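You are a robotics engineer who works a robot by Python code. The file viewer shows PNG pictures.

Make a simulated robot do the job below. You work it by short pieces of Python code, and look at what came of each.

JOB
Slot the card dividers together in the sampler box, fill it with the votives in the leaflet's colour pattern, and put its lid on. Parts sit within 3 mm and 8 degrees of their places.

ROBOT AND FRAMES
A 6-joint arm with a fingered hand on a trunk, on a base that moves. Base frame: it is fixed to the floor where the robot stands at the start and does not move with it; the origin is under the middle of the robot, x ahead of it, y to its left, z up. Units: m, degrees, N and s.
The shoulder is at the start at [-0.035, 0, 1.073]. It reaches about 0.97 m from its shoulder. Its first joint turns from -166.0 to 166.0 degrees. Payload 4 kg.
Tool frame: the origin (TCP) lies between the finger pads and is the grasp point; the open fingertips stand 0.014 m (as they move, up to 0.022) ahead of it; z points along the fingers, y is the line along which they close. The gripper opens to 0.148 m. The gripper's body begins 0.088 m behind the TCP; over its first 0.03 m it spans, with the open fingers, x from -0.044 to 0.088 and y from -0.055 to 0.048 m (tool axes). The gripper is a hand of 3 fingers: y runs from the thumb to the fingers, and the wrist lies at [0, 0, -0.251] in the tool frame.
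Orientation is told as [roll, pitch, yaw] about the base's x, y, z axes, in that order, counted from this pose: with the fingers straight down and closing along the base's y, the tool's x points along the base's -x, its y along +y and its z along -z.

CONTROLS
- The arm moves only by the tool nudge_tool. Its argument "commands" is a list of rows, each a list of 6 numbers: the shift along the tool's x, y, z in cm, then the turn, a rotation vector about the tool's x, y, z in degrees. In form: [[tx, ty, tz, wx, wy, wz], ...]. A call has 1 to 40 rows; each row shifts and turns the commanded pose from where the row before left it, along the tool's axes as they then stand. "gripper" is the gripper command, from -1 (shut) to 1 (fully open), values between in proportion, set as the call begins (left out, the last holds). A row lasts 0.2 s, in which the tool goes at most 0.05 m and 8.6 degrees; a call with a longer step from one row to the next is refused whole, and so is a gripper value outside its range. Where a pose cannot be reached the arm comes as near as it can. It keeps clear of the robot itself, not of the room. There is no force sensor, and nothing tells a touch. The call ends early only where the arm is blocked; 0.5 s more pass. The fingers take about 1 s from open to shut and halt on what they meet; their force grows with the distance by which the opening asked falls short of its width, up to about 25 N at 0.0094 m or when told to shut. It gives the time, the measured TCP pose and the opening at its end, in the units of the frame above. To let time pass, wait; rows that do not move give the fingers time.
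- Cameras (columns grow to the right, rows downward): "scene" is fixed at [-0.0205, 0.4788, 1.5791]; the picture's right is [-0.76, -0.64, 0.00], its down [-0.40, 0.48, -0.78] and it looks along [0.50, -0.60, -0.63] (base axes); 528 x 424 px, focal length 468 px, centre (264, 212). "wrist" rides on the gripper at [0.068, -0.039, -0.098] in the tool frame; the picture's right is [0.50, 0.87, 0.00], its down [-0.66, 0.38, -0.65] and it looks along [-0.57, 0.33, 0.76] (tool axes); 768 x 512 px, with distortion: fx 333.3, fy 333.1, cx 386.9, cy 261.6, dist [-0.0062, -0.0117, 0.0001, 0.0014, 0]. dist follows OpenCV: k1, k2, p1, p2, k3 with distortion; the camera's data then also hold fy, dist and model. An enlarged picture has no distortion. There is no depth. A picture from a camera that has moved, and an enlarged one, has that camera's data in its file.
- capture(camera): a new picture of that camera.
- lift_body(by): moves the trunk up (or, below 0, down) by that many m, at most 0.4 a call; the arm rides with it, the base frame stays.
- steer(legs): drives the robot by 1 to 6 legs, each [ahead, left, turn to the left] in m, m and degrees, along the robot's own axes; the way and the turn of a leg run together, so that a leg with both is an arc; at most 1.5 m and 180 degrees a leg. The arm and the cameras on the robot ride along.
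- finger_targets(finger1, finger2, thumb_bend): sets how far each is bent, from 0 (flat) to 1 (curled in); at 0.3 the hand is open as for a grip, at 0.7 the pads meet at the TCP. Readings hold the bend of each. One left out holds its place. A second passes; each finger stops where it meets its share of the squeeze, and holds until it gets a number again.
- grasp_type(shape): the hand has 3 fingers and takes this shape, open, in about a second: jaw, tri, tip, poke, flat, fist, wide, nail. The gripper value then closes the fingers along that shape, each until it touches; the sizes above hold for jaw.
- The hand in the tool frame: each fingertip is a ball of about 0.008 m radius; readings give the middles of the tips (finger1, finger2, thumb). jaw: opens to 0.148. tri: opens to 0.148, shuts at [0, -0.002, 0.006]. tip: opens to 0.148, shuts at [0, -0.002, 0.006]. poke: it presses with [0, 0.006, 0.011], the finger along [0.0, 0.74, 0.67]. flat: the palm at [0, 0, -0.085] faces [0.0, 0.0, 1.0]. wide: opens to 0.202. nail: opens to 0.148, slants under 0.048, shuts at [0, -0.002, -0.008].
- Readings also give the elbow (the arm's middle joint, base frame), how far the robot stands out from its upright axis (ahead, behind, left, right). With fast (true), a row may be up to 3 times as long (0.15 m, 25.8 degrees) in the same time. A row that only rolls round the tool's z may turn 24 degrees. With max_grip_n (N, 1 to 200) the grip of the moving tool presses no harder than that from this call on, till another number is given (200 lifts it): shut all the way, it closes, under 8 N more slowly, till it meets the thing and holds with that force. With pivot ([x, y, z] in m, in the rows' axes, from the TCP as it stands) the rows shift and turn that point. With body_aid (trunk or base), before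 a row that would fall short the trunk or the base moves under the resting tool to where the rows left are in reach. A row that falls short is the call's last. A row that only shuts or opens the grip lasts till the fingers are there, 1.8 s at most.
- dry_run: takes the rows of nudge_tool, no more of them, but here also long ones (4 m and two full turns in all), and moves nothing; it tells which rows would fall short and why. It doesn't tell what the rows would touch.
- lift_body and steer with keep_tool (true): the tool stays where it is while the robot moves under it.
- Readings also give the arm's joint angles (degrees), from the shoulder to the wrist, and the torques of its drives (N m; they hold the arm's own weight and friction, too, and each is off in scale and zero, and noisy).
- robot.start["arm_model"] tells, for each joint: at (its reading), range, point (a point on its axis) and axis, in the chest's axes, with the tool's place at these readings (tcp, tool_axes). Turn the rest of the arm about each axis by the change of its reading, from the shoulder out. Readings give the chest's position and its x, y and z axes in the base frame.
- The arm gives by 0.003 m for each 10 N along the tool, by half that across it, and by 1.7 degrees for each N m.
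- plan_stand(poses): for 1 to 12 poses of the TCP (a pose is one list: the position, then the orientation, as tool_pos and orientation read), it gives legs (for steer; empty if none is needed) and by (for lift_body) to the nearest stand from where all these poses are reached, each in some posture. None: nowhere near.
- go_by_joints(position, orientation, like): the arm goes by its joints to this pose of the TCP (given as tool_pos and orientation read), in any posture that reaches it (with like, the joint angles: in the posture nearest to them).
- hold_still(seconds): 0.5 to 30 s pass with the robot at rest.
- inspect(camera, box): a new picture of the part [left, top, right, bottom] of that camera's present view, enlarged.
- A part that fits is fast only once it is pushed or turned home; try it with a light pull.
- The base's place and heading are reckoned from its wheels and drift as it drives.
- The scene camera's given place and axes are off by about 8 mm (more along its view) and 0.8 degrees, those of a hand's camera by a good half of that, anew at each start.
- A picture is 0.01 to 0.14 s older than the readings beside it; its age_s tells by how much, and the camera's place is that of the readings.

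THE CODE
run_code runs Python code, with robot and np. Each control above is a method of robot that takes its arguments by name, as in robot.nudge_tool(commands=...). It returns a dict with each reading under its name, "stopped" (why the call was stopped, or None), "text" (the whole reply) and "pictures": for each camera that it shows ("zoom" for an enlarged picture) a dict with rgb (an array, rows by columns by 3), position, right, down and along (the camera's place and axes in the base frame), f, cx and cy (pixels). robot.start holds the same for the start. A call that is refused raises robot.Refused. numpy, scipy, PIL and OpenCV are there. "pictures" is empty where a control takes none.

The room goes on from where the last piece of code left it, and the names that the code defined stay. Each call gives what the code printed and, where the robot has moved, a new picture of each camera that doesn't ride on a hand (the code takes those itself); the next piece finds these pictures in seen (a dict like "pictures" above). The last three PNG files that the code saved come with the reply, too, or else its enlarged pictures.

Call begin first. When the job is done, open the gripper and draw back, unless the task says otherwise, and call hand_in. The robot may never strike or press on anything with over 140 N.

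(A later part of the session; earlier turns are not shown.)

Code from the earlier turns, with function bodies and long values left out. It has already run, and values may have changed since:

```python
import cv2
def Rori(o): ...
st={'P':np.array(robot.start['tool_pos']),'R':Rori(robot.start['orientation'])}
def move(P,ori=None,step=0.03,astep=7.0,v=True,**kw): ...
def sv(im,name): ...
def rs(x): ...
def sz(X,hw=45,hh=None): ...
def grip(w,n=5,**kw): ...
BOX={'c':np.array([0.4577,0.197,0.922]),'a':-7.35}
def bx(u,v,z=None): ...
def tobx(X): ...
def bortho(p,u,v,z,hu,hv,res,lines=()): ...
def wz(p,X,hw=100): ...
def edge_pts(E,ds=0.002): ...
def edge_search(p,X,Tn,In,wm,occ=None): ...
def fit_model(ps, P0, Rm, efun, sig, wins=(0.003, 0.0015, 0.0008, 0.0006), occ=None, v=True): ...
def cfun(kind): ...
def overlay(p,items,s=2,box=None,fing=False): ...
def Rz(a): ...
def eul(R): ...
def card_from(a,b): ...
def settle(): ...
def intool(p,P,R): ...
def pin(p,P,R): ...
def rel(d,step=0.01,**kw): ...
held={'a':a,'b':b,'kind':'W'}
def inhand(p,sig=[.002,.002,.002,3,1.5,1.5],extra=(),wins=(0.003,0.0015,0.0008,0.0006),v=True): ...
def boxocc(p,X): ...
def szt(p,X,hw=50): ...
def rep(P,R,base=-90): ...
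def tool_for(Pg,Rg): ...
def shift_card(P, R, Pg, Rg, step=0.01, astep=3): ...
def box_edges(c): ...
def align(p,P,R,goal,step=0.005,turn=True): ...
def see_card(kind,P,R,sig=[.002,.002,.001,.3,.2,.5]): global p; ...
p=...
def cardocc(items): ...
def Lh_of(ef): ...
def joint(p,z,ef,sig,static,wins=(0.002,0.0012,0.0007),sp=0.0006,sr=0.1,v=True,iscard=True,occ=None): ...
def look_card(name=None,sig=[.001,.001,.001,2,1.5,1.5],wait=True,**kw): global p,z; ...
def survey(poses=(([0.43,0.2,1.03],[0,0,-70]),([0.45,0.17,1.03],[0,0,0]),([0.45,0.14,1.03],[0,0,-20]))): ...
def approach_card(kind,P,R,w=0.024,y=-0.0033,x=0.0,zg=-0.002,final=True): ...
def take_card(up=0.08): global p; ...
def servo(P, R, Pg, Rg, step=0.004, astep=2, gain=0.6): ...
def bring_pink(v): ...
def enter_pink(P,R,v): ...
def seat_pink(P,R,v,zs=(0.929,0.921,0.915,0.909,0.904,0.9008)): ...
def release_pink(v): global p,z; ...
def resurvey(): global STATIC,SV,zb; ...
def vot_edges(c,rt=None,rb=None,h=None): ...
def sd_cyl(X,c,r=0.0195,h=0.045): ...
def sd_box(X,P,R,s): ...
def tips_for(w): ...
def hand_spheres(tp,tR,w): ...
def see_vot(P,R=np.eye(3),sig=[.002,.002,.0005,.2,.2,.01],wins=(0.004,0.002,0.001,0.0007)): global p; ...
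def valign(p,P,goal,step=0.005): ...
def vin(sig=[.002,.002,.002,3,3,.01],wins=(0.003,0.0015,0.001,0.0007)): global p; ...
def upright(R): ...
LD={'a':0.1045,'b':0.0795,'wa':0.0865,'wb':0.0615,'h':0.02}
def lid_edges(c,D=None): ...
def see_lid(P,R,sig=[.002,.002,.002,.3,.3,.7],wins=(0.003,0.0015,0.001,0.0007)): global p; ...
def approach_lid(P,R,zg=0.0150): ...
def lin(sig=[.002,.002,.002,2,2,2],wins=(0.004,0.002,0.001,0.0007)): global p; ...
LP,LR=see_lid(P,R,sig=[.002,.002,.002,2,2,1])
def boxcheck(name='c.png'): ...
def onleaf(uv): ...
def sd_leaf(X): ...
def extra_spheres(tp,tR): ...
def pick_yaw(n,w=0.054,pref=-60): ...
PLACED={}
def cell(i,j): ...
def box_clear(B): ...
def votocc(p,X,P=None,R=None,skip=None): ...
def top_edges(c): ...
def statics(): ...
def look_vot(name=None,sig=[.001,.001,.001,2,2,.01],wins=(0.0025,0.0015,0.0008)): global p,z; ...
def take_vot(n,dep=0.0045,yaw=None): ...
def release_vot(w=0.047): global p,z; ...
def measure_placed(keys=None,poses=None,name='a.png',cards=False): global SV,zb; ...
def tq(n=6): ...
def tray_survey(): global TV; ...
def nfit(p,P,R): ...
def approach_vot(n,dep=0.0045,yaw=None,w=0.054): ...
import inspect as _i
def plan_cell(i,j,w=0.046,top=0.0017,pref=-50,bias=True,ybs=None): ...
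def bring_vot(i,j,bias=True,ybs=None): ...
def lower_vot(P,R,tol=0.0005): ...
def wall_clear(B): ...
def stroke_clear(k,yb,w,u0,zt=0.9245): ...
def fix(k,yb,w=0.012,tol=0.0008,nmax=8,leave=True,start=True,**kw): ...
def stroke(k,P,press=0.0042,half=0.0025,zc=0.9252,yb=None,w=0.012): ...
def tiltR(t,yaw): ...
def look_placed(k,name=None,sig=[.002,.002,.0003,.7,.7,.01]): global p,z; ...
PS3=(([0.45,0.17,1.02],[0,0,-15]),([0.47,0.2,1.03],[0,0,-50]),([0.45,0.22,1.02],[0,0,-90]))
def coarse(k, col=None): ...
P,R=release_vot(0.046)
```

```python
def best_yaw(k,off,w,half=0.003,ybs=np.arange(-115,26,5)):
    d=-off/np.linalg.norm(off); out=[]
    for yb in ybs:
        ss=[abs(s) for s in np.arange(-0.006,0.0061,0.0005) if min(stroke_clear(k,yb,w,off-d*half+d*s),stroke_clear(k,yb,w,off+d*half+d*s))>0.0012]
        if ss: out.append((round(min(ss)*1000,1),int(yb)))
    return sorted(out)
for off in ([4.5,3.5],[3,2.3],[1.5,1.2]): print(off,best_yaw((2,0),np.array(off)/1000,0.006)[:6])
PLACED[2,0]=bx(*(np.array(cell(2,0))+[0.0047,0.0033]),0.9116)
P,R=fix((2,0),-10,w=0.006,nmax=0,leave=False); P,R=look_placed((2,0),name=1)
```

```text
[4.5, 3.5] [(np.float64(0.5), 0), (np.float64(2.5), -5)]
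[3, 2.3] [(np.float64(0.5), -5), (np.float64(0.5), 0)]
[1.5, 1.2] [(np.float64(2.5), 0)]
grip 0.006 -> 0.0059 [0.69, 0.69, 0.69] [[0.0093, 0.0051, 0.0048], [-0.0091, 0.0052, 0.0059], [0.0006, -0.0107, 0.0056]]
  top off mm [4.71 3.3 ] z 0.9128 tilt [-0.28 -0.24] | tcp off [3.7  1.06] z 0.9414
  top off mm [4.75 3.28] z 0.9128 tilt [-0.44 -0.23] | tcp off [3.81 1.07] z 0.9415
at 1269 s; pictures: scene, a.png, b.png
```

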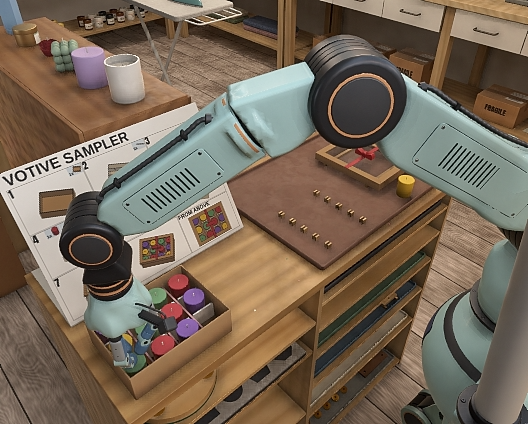

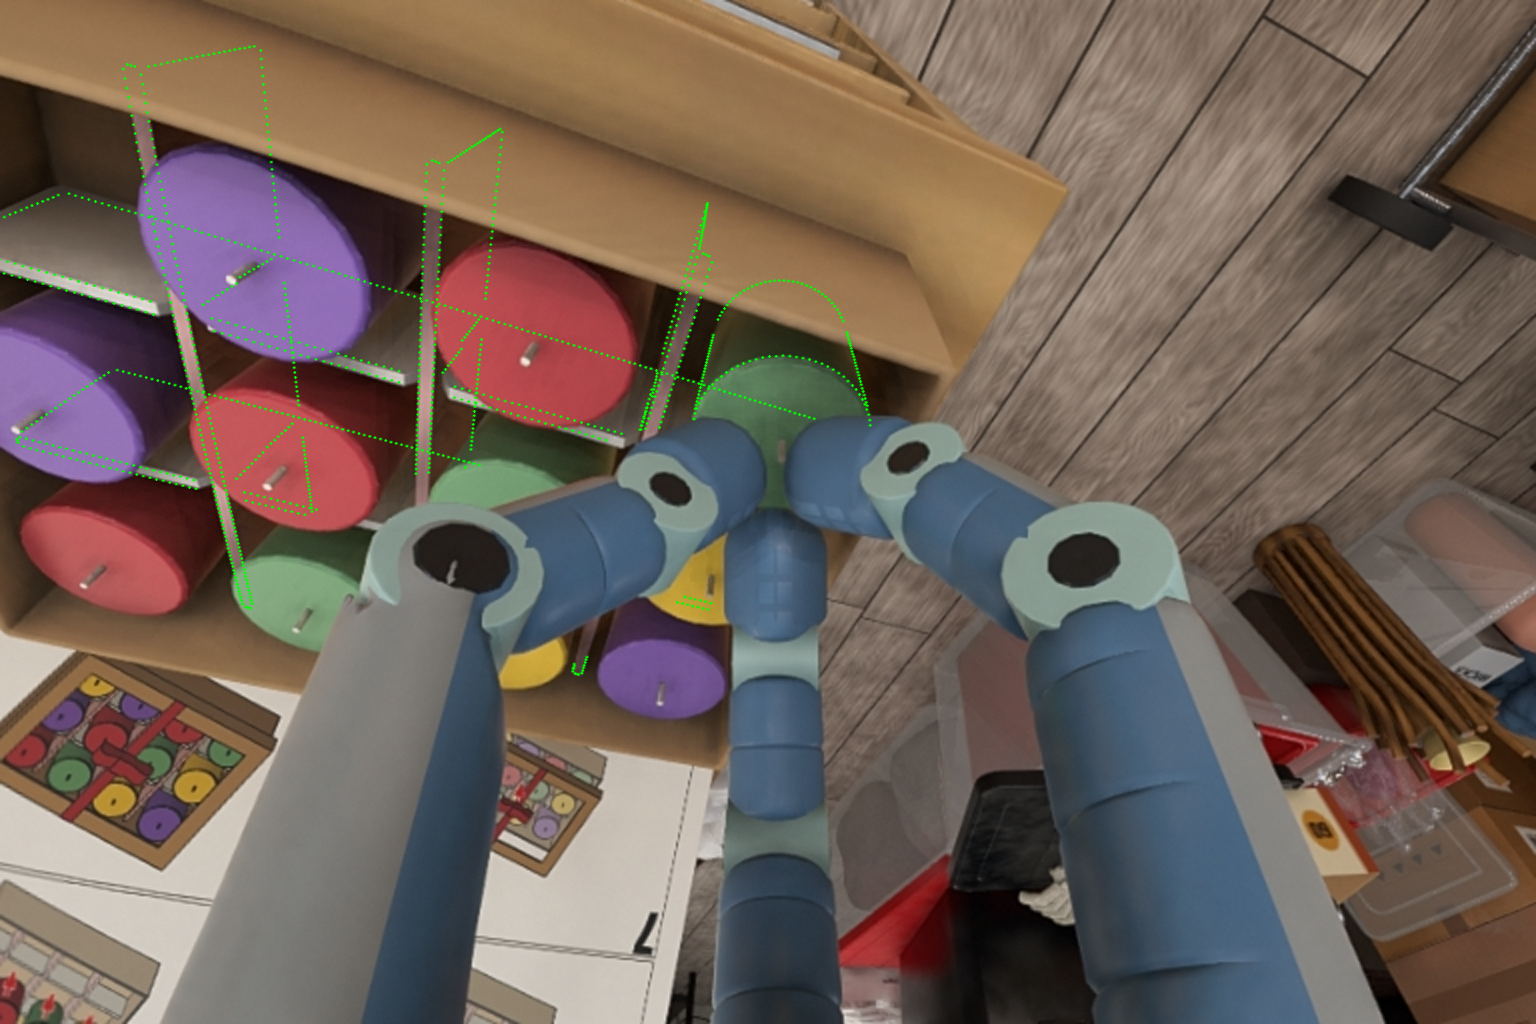

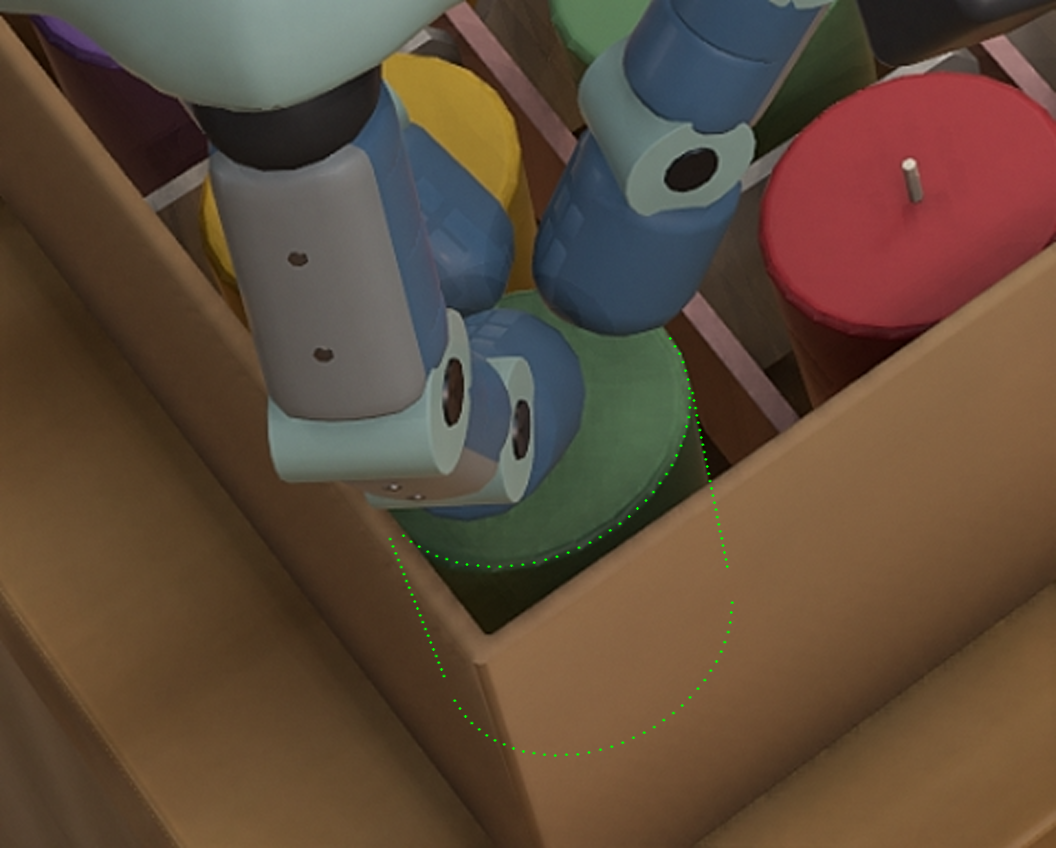

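```python
def stroke(k,P,press=0.0042,half=0.0025,zc=0.9252,yb=None,w=0.012,marg=0.0013):
    off=tobx(P)-cell(*k); d=-off/np.linalg.norm(off); o0=off-d*half
    B0=hand_spheres(np.zeros(3),Rori([0,0,yb+BOX['a']]),w); B0[:,3]=np.minimum(B0[:,3]-0.0006,0.0105); B0=B0[B0[:,2]<0.03]
    def cl(u): B=B0.copy(); B[:,:3]+=bx(*(np.array(cell(*k))+u),0.9245); return wall_clear(B)
    S=sorted([(np.hypot(a,b),a,b) for a in np.arange(-0.005,0.00501,0.0005) for b in np.arange(-0.005,0.00501,0.0005)])
    for n_,a,b in S:
        c_=min(cl(o0+[a,b]),cl(o0+[a,b]+d*2*half))
        if c_>marg: break
    else: raise RuntimeError('no room')
    o0=o0+[a,b]; print(' start',(o0*1000).round(1),'shift %.1f clear %.1f'%(n_*1000,c_*1000),end='')
    u0=np.array(cell(*k))+o0
    rel(bx(*u0,0.938)-p['tp'],step=0.005); rel([0,0,-0.009],step=0.005); t0=tq(2)
    rel([0,0,zc-press-0.929],step=0.002); t1=tq(2); r=np.hypot(st['P'][0]+0.007,st['P'][1]+0.167)
    rel(Rz(BOX['a'])@[*(d*2*half),0],step=0.0007)
    rel([0,0,press+0.003],step=0.0015); rel([0,0,0.018],step=0.006); print(' force N %.1f'%((t1[1]-t0[1])/r)); return look_placed(k)
P,R=fix((2,0),-10,w=0.006,nmax=9,half=0.003,start=False,leave=False); P,R=look_placed((2,0),name=1); rel([0,0,0.985-st['P'][2]],step=0.02)
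```

```text
top off mm [4.66 3.26] z 0.9129 tilt [-0.32 -0.25] | tcp off [3.73 1.08] z 0.9415
 start [7.1 2.5] shift 2.5 clear 1.5 force N 5.9
  top off mm [3.9  2.89] z 0.9134 tilt [-0.83 -0.29] | tcp off [ 2.53 -1.36] z 0.9467
 start [6.3 2.7] shift 2.0 clear 1.3 force N 7.2
  top off mm [3.7  2.45] z 0.9134 tilt [ 0.2  -0.39] | tcp off [ 1.3  -0.95] z 0.9452
 start [6.2 2.6] shift 1.5 clear 1.4 force N 6.3
  top off mm [3.21 2.09] z 0.9130 tilt [ 0.67 -0.54] | tcp off [ 1.46 -1.35] z 0.9465
 start [5.7 2.2] shift 1.5 clear 1.7 force N 7.0
  top off mm [2.64 1.74] z 0.9131 tilt [ 0.78 -0.49] | tcp off [ 0.32 -1.16] z 0.9460
 start [5.1 2.4] shift 1.0 clear 1.6 force N 6.9
  top off mm [1.44 1.23] z 0.9129 tilt [ 0.83 -0.54] | tcp off [ 0.17 -1.09] z 0.9466
 start [4.2 2.2] shift 1.1 clear 1.6 force N 8.7
  top off mm [0.2  0.78] z 0.9138 tilt [ 0.32 -0.27] | tcp off [-0.09 -2.08] z 0.9457
 start [1.  2.7] shift 1.0 clear 1.3 force N 7.6
  top off mm [-0.46 -0.12] z 0.9137 tilt [ 0.74 -0.38] | tcp off [-0.8  -2.72] z 0.9457
  top off mm [-1.33 -0.37] z 0.9132 tilt [-0.   -0.62] | tcp off [-0.77 -2.72] z 0.9456
at 1340 s; pictures: scene, a.png, b.png
```

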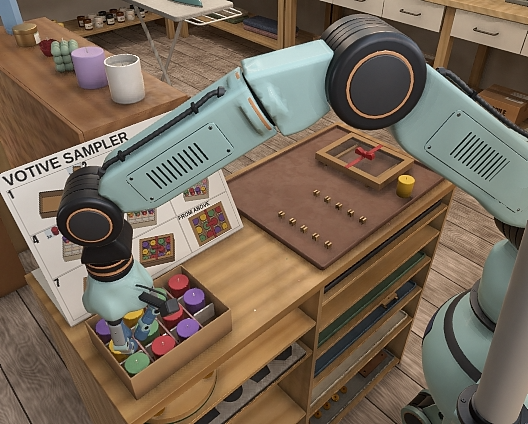

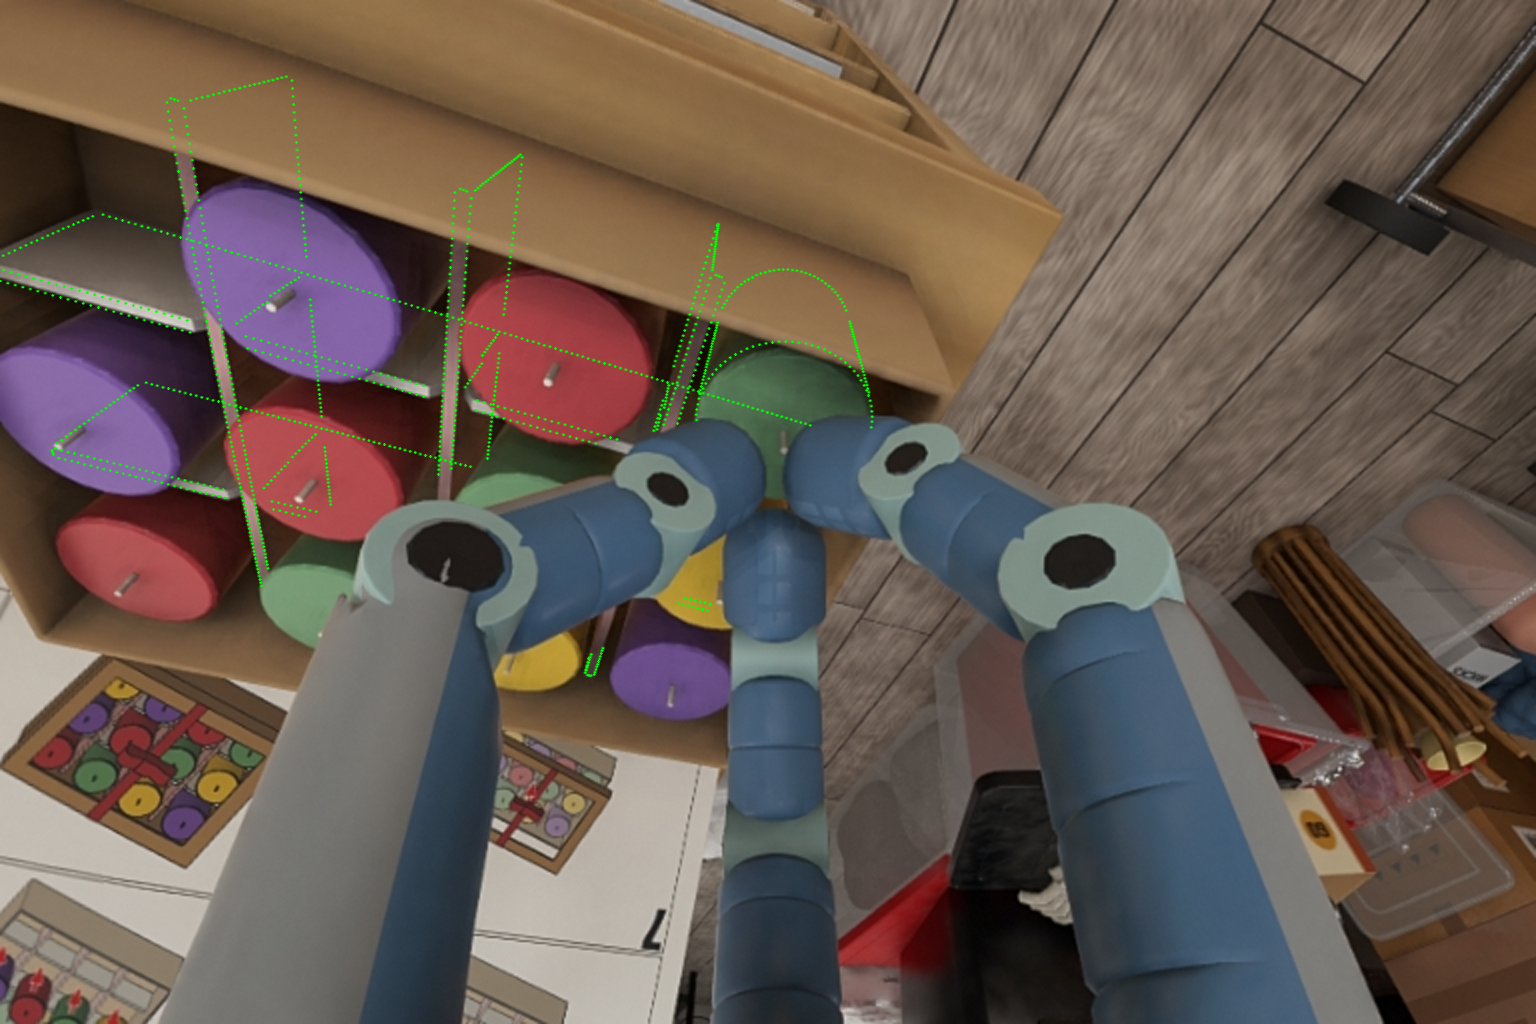

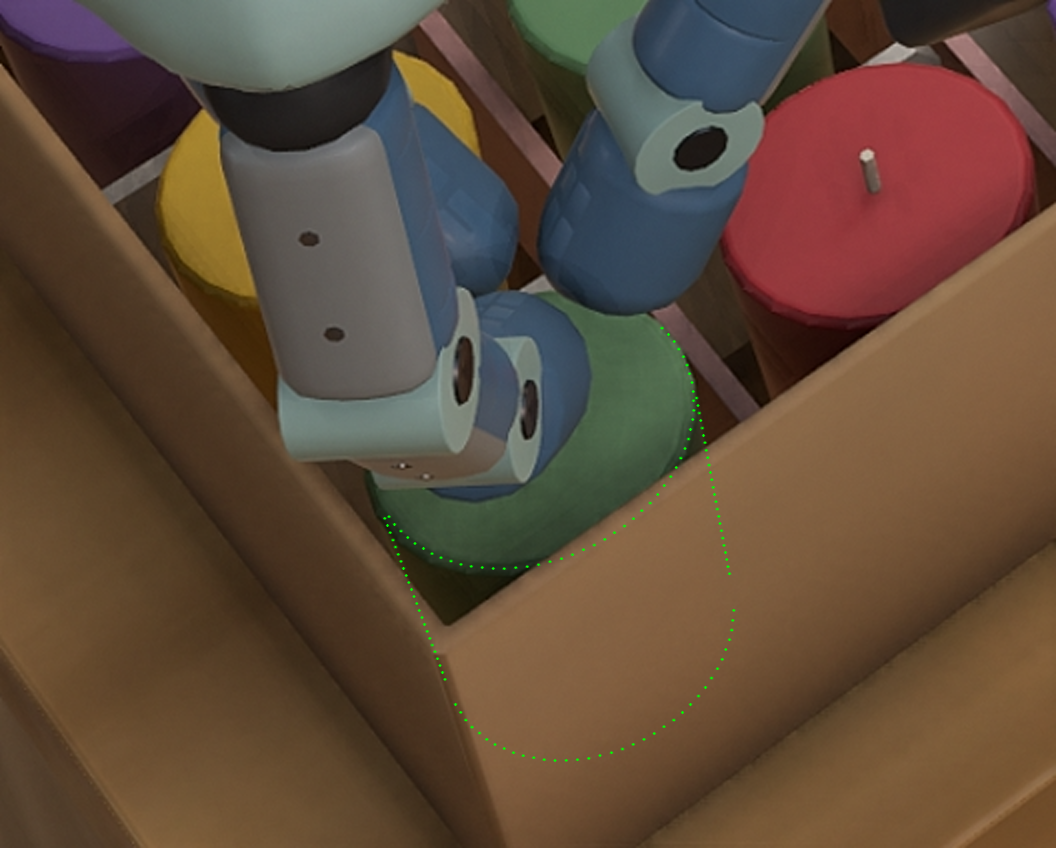

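```python
move([0.42,-0.05,1.0],[0,0,-60],v=False); boxcheck()
take_vot('Y3'); P,R=bring_vot(2,3,bias=False); held['zt']+=0.0005; P,R=lower_vot(P,R)
assert np.linalg.norm(tobx(P)-held['aim'])<0.0015
P,R=release_vot(0.046)
move([0.40,-0.03,1.0],v=False); PLACED[2,3]=coarse((2,3))
print([(int(yb),round(float(stroke_clear((2,3),yb,0.006,np.zeros(2)))*1000,1)) for yb in range(-115,26,10)])
```

```text
Y3 yaw -75.0 clear mm 12.5
fit n 162 inl 0.74 d mm [-0.52  0.45  0.81] deg [-0.36 -0.34 -0.  ] sd [0.11 0.12 0.19 0.14 0.13 0.01]
   in tool mm [ 2.87  5.32 23.71] axis [ 0.54 -0.37]
fit n 161 inl 0.70 d mm [-0.47 -0.38  0.37] deg [-0.49 -0.23 -0.  ] sd [0.12 0.12 0.17 0.15 0.14 0.01]
   in tool mm [-0.02  0.54  1.92] axis [ 0.64 -0.16]
grip 0 -> 0.0368 [0.61, 0.61, 0.6] [[0.0223, 0.0118, 0.0064], [-0.022, 0.0129, 0.0056], [-0.0008, -0.0263, 0.0053]]
   in tool mm [ 1.38 -0.6   1.17] axis [ 1.28 -1.14] w 0.0368 tips z [0.0064, 0.0056, 0.0053]
   in tool mm [ 1.42 -0.63  1.11] axis [ 1.23 -1.19] w 0.0368 tips z [0.0064, 0.0056, 0.0053]
cell 2 3 yaw -105.0 top z 0.9341 fall mm 22.5
aim off mm [0. 0.]
   in tool mm [ 1.75 -0.26  0.71] axis [ 1.19 -1.11] w 0.0363 tips z [0.0065, 0.006, 0.0058]
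  centre off mm [-1.26 -4.43] top z 0.9776 tilt [-0.38  1.11] | in tool [-0.01  0.08  2.69] [ 0.98 -1.05] w 0.0363
  centre off mm [-1.45  1.07] top z 0.9548 tilt [ 0.08 -0.22] | in tool [-0.14 -0.28  2.7 ] [ 0.52 -0.95] w 0.0363
  centre off mm [0.15 0.26] top z 0.9353 tilt [ 0.15 -0.44] | in tool [-0.13 -0.18  2.71] [ 0.29 -0.82] w 0.0363
  centre off mm [0.35 0.09] top z 0.9341 tilt [-0.22  0.02] | in tool [ 0.01 -0.24  2.67] [ 0.48 -0.86] w 0.0363
grip 0.046 -> 0.0458 [0.57, 0.57, 0.57] [[0.0265, 0.0156, 0.0062], [-0.0269, 0.0163, 0.0062], [-0.0011, -0.0312, 0.0059]]
  centre off mm [ 4.43 -1.3 ] top z 0.9125 tilt [-0.77  0.3 ] | in tool [-0.21  5.22 24.67] [ 0.73 -1.34] w 0.0458
coarse 3.6 -1.6
[(-115, -1.4), (-105, -1.0), (-95, -1.4), (-85, -1.4), (-75, -1.0), (-65, -0.2), (-55, 1.1), (-45, 2.8), (-35, 1.1), (-25, -0.2), (-15, -1.0), (-5, -1.4), (5, -1.4), (15, -1.0), (25, -1.4)]
at 1372 s; pictures: scene, a.png, b.png, c.png
```

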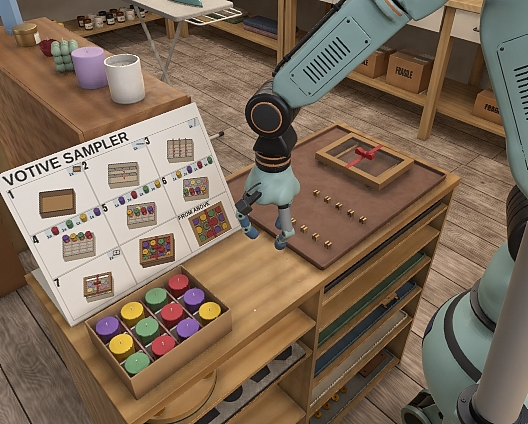

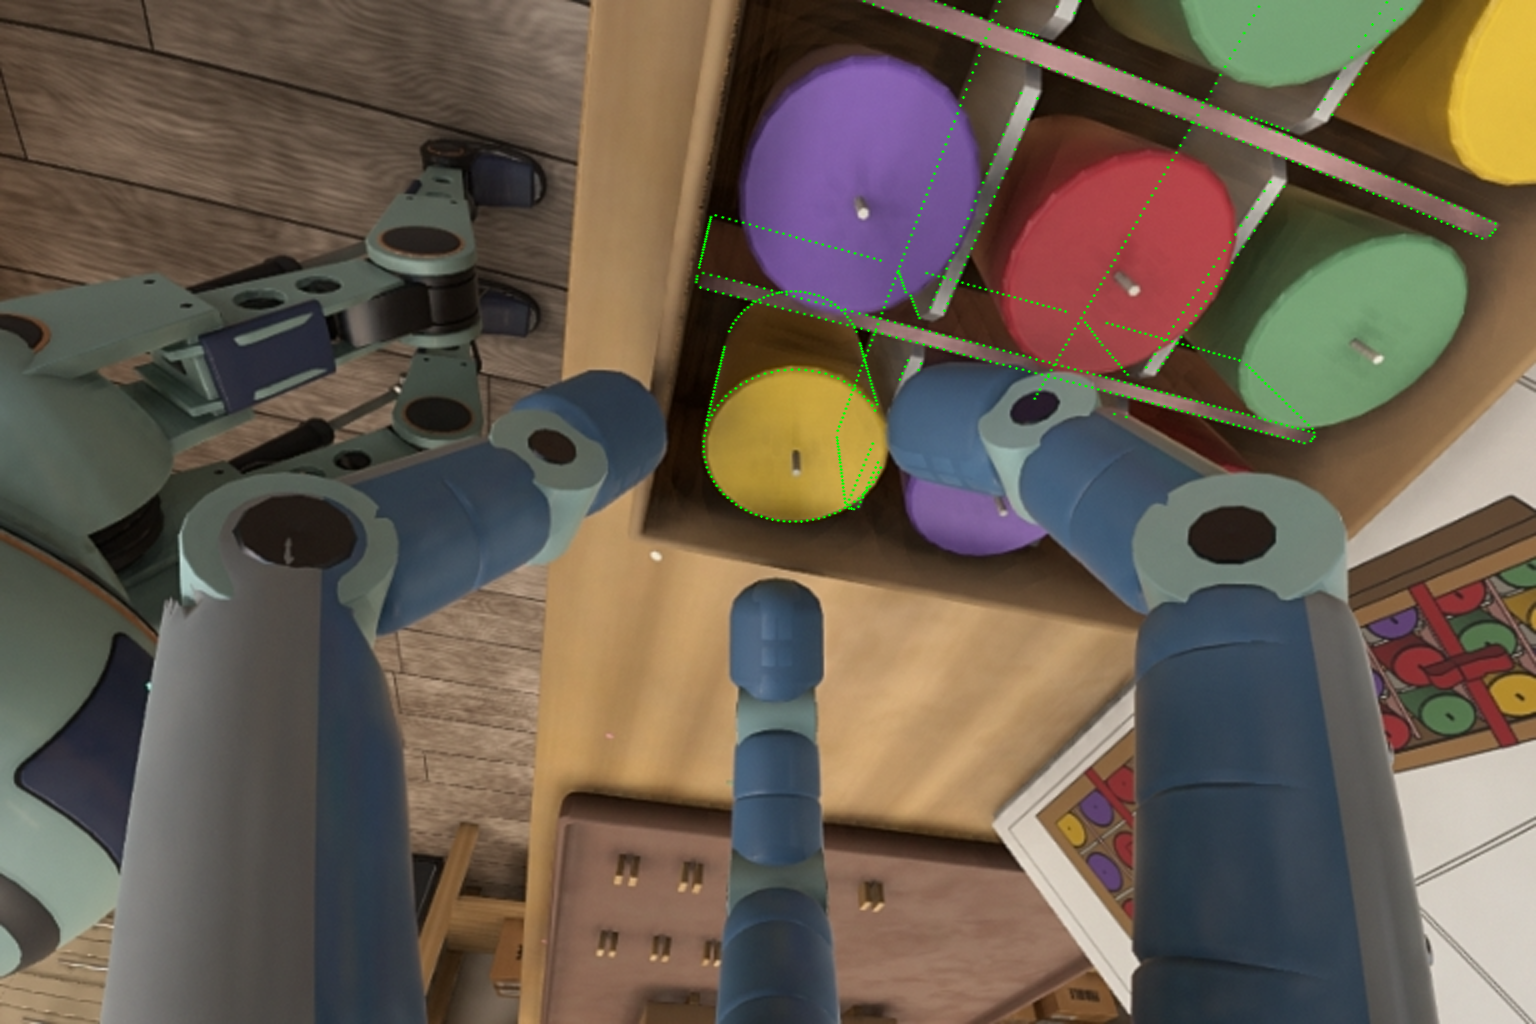

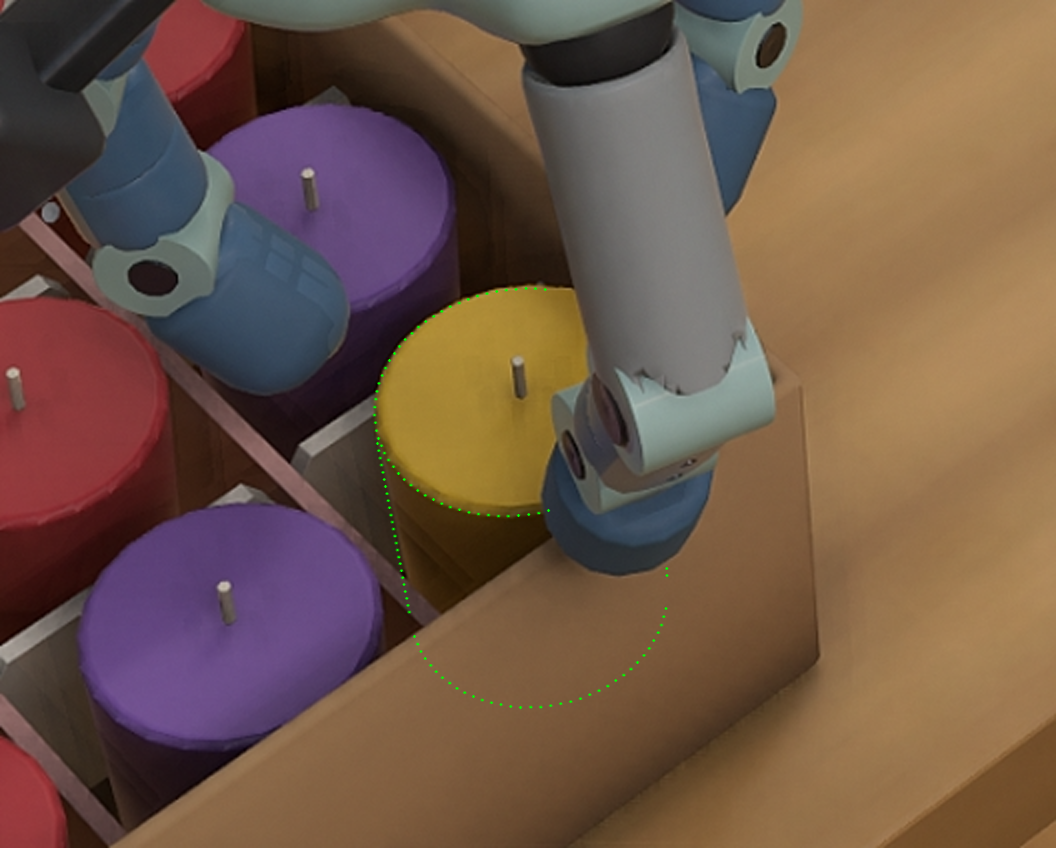

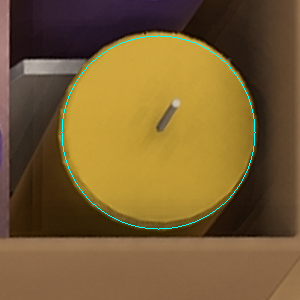

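```python
PLACED[2,3]=bx(*(np.array(cell(2,3))+[0.0042,-0.0013]),0.9116)
P,R=fix((2,3),-45,w=0.006,nmax=8,half=0.003)
PS4=(([0.45,0.17,1.02],[0,0,-15]),([0.43,0.2,1.03],[0,0,-50]),([0.45,0.22,1.02],[0,0,-90]))
measure_placed(poses=PS4,cards=True); boxcheck()
```

```text
grip 0.006 -> 0.0064 [0.69, 0.68, 0.68] [[0.0087, 0.005, 0.0053], [-0.0104, 0.0056, 0.0064], [0.0002, -0.0108, 0.0057]]
  top off mm [ 3.73 -0.95] z 0.9127 tilt [0.47 0.28] | tcp off [ 0.4  -4.83] z 0.9421
 start [ 6.6 -1.2] shift 0.5 clear 1.7 force N 7.5
  top off mm [ 2.66 -0.32] z 0.9137 tilt [0.66 0.24] | tcp off [2.43 0.88] z 0.9461
 start [ 5.6 -0.7] shift 0.0 clear 2.1 force N 8.9
  top off mm [1.34 0.12] z 0.9134 tilt [0.44 0.36] | tcp off [ 0.32 -0.44] z 0.9459
 start [4.8 0.4] shift 0.5 clear 1.7 force N 7.3
  top off mm [-0.08  0.13] z 0.9133 tilt [0.67 0.41] | tcp off [-1.06 -0.54] z 0.9457
grip 0.1 -> 0.0981 [0.43, 0.43, 0.44] [[0.0498, 0.0294, 0.005], [-0.0502, 0.0289, 0.006], [-0.0003, -0.058, 0.0061]]
loc n 91 inl 70 med 0.34 d [ 0.59  0.42 -0.11] [ 0.05 -0.04  0.02]
loc n 137 inl 125 med 0.30 d [ 0.63 -0.54  0.32] [ 0.03 -0.08  0.03]
loc n 91 inl 74 med 0.37 d [ 0.25 -0.1   0.1 ] [-0.01 -0.09  0.05]
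  box u,v,z mm 24.15 0.08 900.46  roll 0.03 pitch 0.19 yaw 0.39
  box u,v,z mm -26.26 0.65 900.36  roll -0.04 pitch -0.00 yaw 0.32
  box u,v,z mm -1.75 0.01 900.51  roll -1.61 pitch 0.04 yaw -0.99
  box u,v,z mm -1.47 49.96 900.56  roll -0.12 pitch 0.14 yaw -1.04
  box u,v,z mm -1.80 -49.82 900.50  roll 0.62 pitch -0.02 yaw -0.25
(0, 2) off mm [-0.65 -0.01] |0.65| z 0.9123
(0, 1) off mm [-0.94  0.14] |0.95| z 0.9129
(0, 3) off mm [-0.33 -0.82] |0.88| z 0.9121
(0, 0) off mm [-0.68 -1.05] |1.25| z 0.9126
(1, 1) off mm [-0.2   0.24] |0.32| z 0.9125
(1, 2) off mm [-1.68 -0.61] |1.79| z 0.9124
(1, 0) off mm [-0.07  0.  ] |0.07| z 0.9125
(1, 3) off mm [-0.11 -0.42] |0.43| z 0.9123
(2, 2) off mm [ 0.61 -0.54] |0.81| z 0.9123
(2, 1) off mm [-0.21 -0.08] |0.23| z 0.9124
(2, 0) off mm [-0.53 -0.33] |0.62| z 0.9126
(2, 3) off mm [ 0.31 -0.2 ] |0.37| z 0.9125
at 1417 s; pictures: scene, a.png, c.png
```

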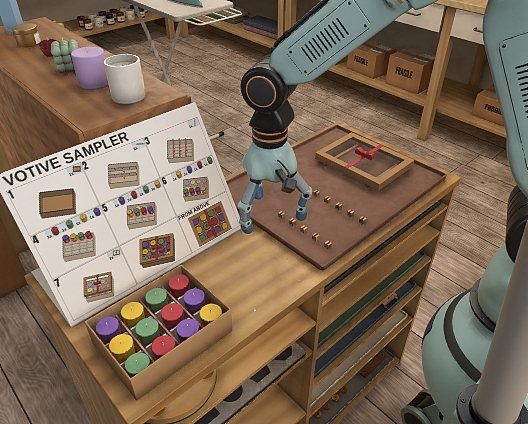

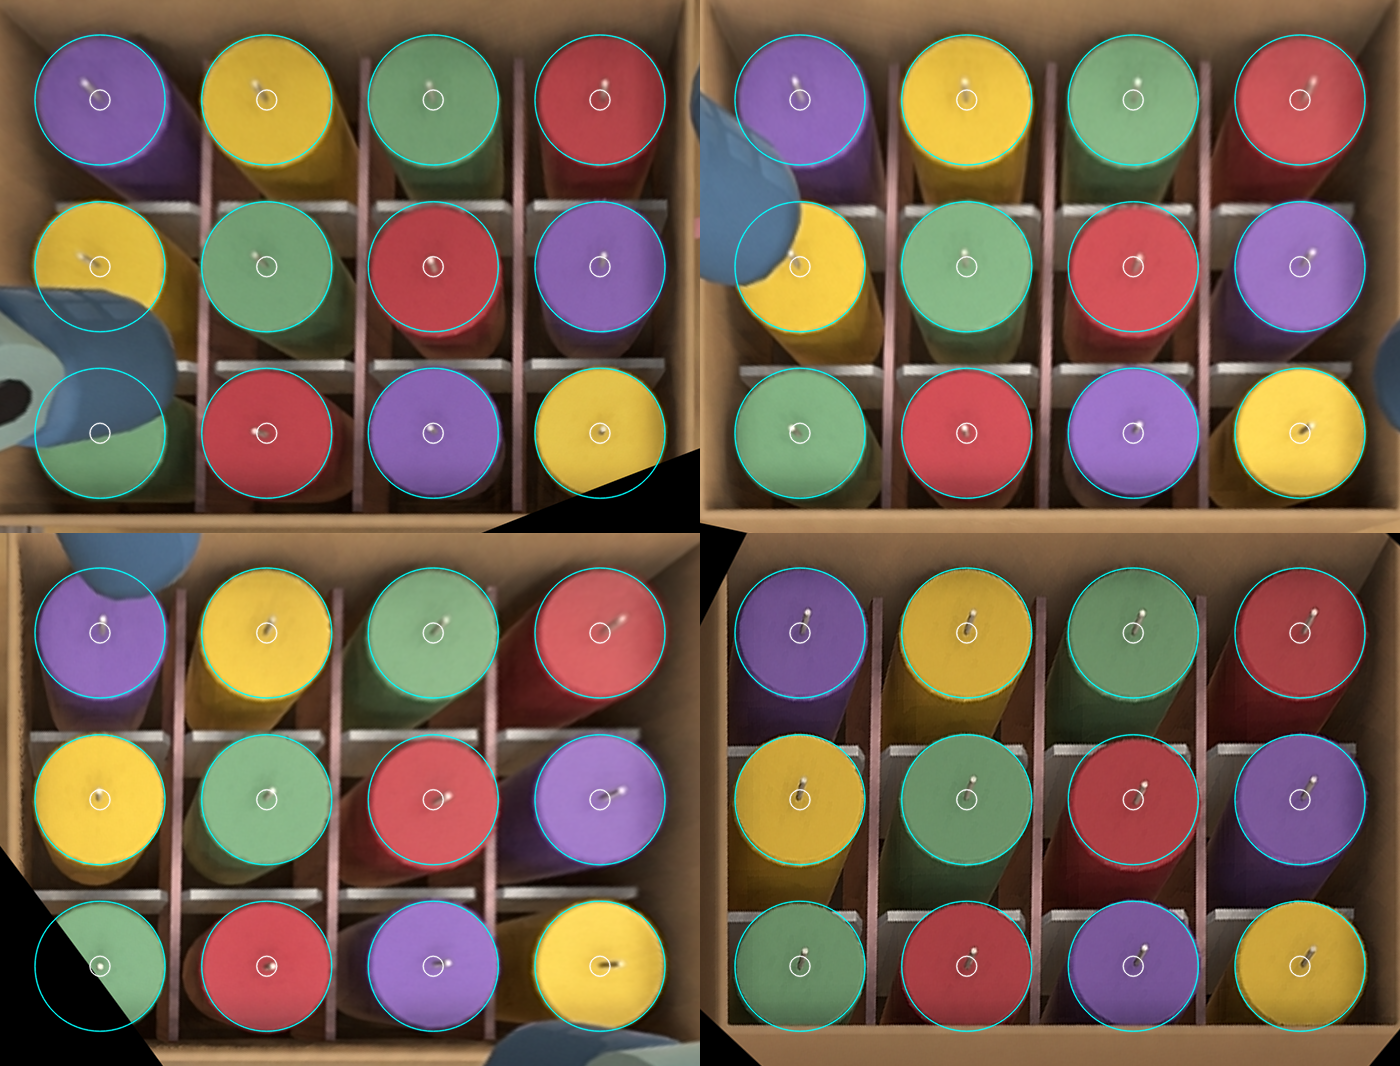

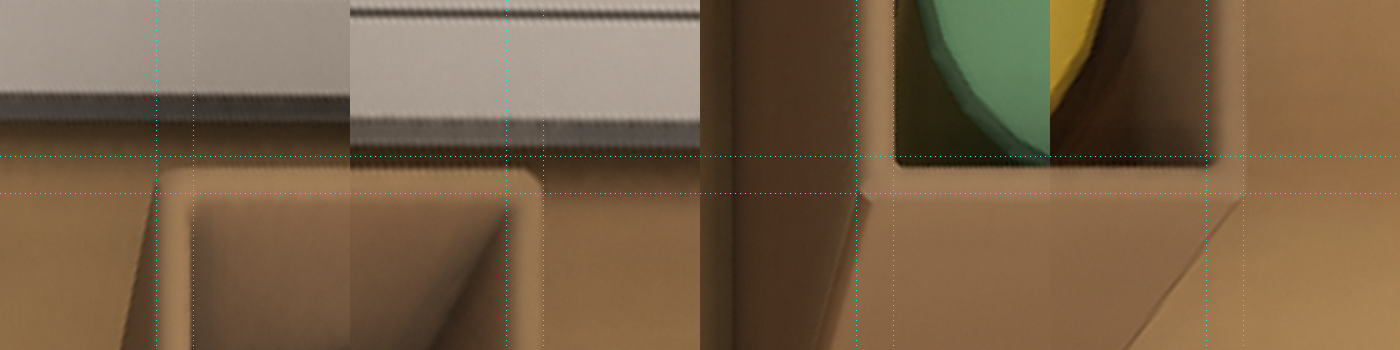

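```python
BOX['c']=bx(-0.00088,-0.00015); BOX['a']+=0.05
for k in PLACED: print(k,((tobx(PLACED[k])-cell(*k))*1000).round(2))
print(LD,LP,eul(LR)); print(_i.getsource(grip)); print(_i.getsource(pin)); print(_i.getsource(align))
move([0.44,-0.3,1.0],[0,0,-20],v=False)
P,R=approach_lid(LP,LR)
```

```text
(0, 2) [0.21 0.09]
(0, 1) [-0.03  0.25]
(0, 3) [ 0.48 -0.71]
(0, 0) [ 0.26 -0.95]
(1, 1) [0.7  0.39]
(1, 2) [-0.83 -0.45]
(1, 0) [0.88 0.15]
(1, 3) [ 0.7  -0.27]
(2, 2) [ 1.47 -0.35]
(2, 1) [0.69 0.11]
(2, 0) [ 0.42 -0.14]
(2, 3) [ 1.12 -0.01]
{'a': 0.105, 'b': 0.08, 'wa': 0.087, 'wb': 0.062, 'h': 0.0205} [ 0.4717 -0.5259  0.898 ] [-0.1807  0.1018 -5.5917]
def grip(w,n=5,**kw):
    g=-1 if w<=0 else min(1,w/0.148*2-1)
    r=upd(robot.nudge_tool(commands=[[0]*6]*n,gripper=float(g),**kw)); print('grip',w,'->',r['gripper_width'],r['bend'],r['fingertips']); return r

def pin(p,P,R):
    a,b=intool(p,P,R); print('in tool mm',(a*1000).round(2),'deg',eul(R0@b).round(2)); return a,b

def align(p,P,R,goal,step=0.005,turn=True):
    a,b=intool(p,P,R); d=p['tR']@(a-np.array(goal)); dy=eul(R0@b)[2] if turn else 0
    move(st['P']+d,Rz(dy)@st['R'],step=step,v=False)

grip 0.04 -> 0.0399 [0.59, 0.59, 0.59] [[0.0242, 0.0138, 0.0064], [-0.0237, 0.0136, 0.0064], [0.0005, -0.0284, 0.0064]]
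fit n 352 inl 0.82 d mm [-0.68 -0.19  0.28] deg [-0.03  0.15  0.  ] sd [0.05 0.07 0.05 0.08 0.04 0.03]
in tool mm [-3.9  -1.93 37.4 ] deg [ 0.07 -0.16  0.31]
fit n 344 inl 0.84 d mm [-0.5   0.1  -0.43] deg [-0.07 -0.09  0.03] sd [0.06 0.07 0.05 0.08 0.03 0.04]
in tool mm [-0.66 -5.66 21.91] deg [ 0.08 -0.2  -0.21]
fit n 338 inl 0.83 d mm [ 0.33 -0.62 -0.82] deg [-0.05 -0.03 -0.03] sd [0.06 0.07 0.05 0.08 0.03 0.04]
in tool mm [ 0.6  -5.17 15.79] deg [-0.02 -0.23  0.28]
at 1428 s; pictures: scene, a.png, b.png
```

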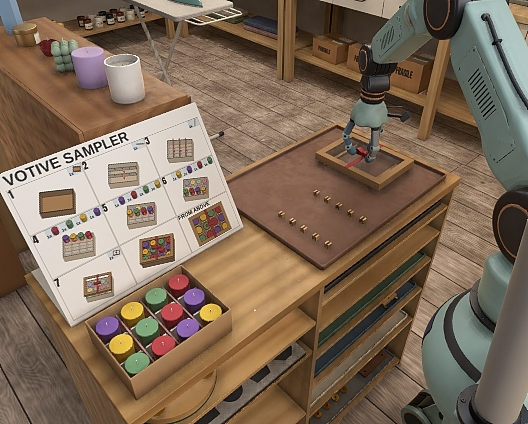

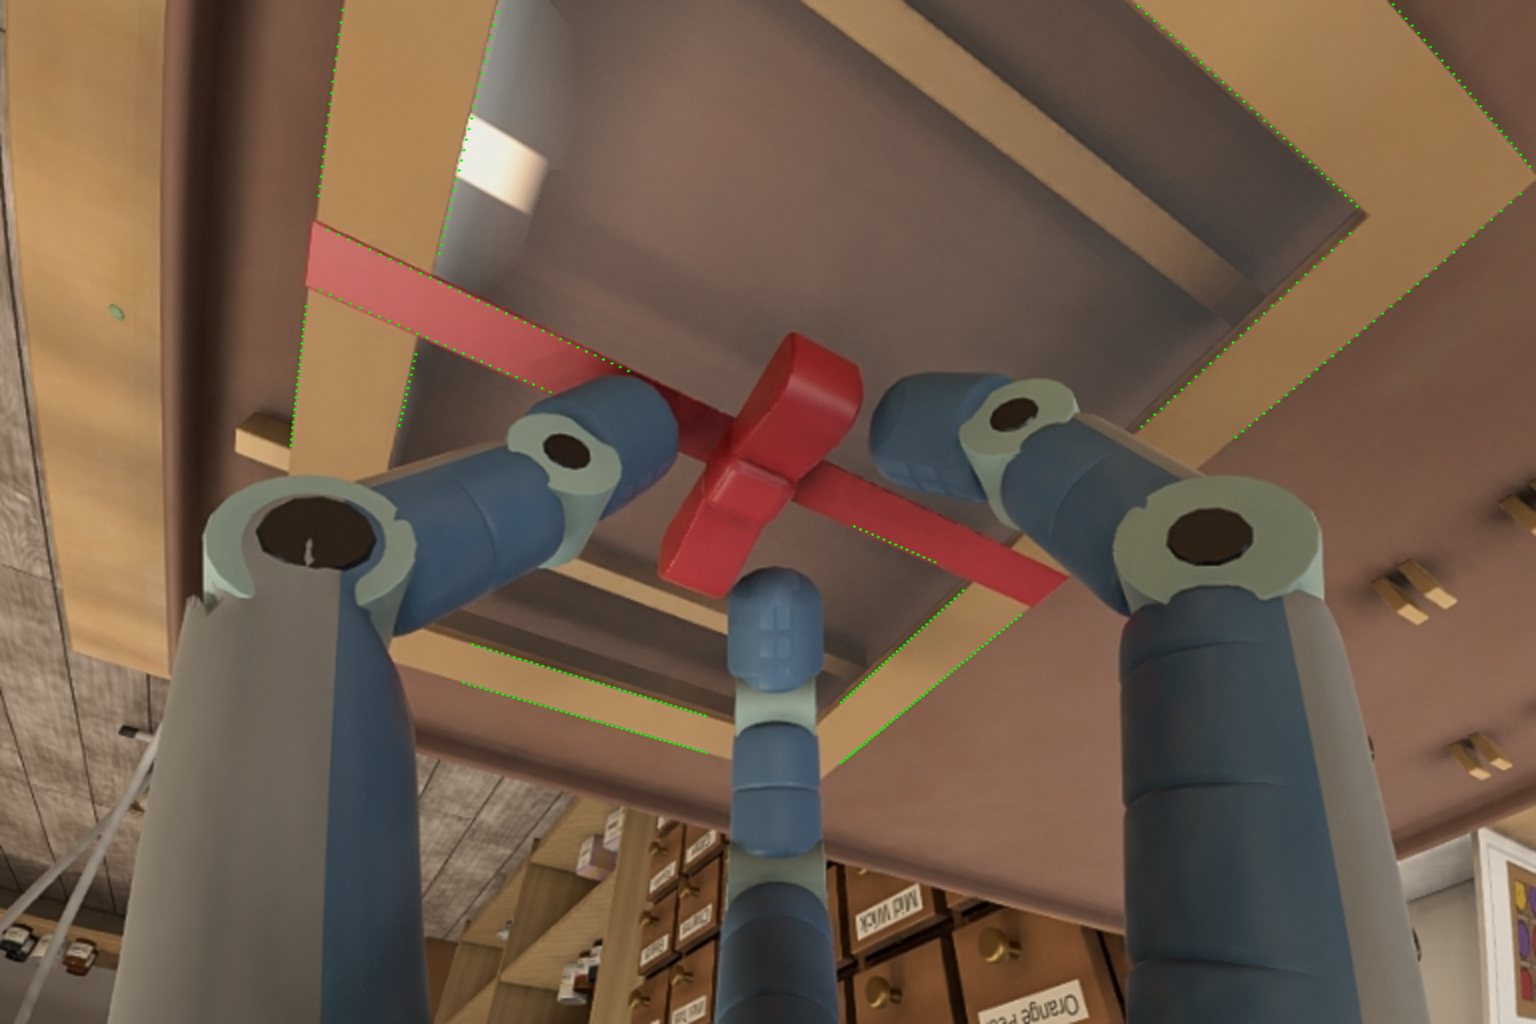

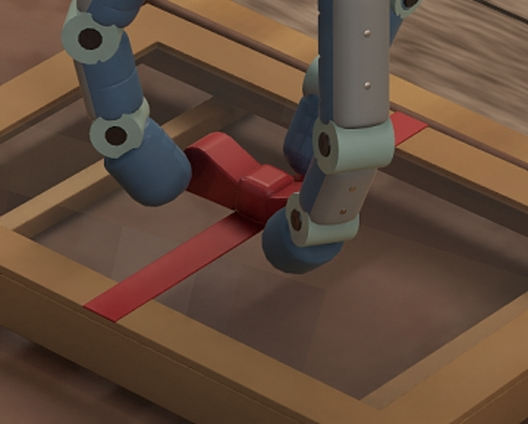

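```python
grip(0.029,n=4,max_grip_n=12); P,R=lin()
grip(0.024,n=4); P,R=lin()
grip(0.020,n=4); P,R=lin()
sv(overlay(p,[(P,R,lid_edges)]),'a.png'); sv(sz(P,30)['rgb'],'b.png')
```

```text
grip 0.029 -> 0.0294 [0.62, 0.62, 0.62] [[0.0204, 0.0111, 0.0064], [-0.0198, 0.0107, 0.0057], [-0.0003, -0.022, 0.0058]]
fit n 332 inl 0.80 d mm [-0.01 -0.01  0.03] deg [-0.01  0.    0.01] sd [0.06 0.08 0.05 0.09 0.03 0.04]
in tool mm [ 0.61 -5.19 15.77] deg [-0.03 -0.23  0.29]
   world [ 0.4708 -0.5265  0.897 ] [-0.16  0.03 -5.58] 0.0295 [[0.0204, 0.0111, 0.0064], [-0.0198, 0.0107, 0.0057], [-0.0003, -0.022, 0.0058]]
grip 0.024 -> 0.0246 [0.68, 0.67, 0.63] [[0.0124, 0.0091, 0.0037], [-0.0118, 0.009, 0.003], [0.0002, -0.0188, 0.0057]]
fit n 321 inl 0.79 d mm [ 0.07  0.42 -0.04] deg [-0.13  0.12  0.15] sd [0.06 0.08 0.05 0.09 0.03 0.04]
in tool mm [ 0.55 -4.77 15.81] deg [-0.16 -0.11  0.44]
   world [ 0.4709 -0.5261  0.897 ] [-0.28  0.16 -5.38] 0.0256 [[0.013, 0.0091, 0.0038], [-0.0132, 0.0083, 0.0032], [0.0002, -0.0188, 0.0057]]
grip 0.02 -> 0.0212 [0.68, 0.68, 0.64] [[0.0104, 0.008, 0.0038], [-0.0113, 0.0085, 0.0043], [-0.0004, -0.0177, 0.0057]]
fit n 320 inl 0.83 d mm [ 0.02  0.27 -0.45] deg [ 0.14 -0.11 -0.29] sd [0.06 0.08 0.05 0.09 0.03 0.04]
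in tool mm [ 0.52 -4.5  16.26] deg [-0.02 -0.23  0.15]
   world [ 0.4709 -0.5257  0.897 ] [-0.15  0.04 -5.67] 0.0217 [[0.0106, 0.0077, 0.0038], [-0.0118, 0.0092, 0.0035], [-0.0001, -0.0192, 0.0064]]
at 1434 s; pictures: scene, a.png, b.png
```

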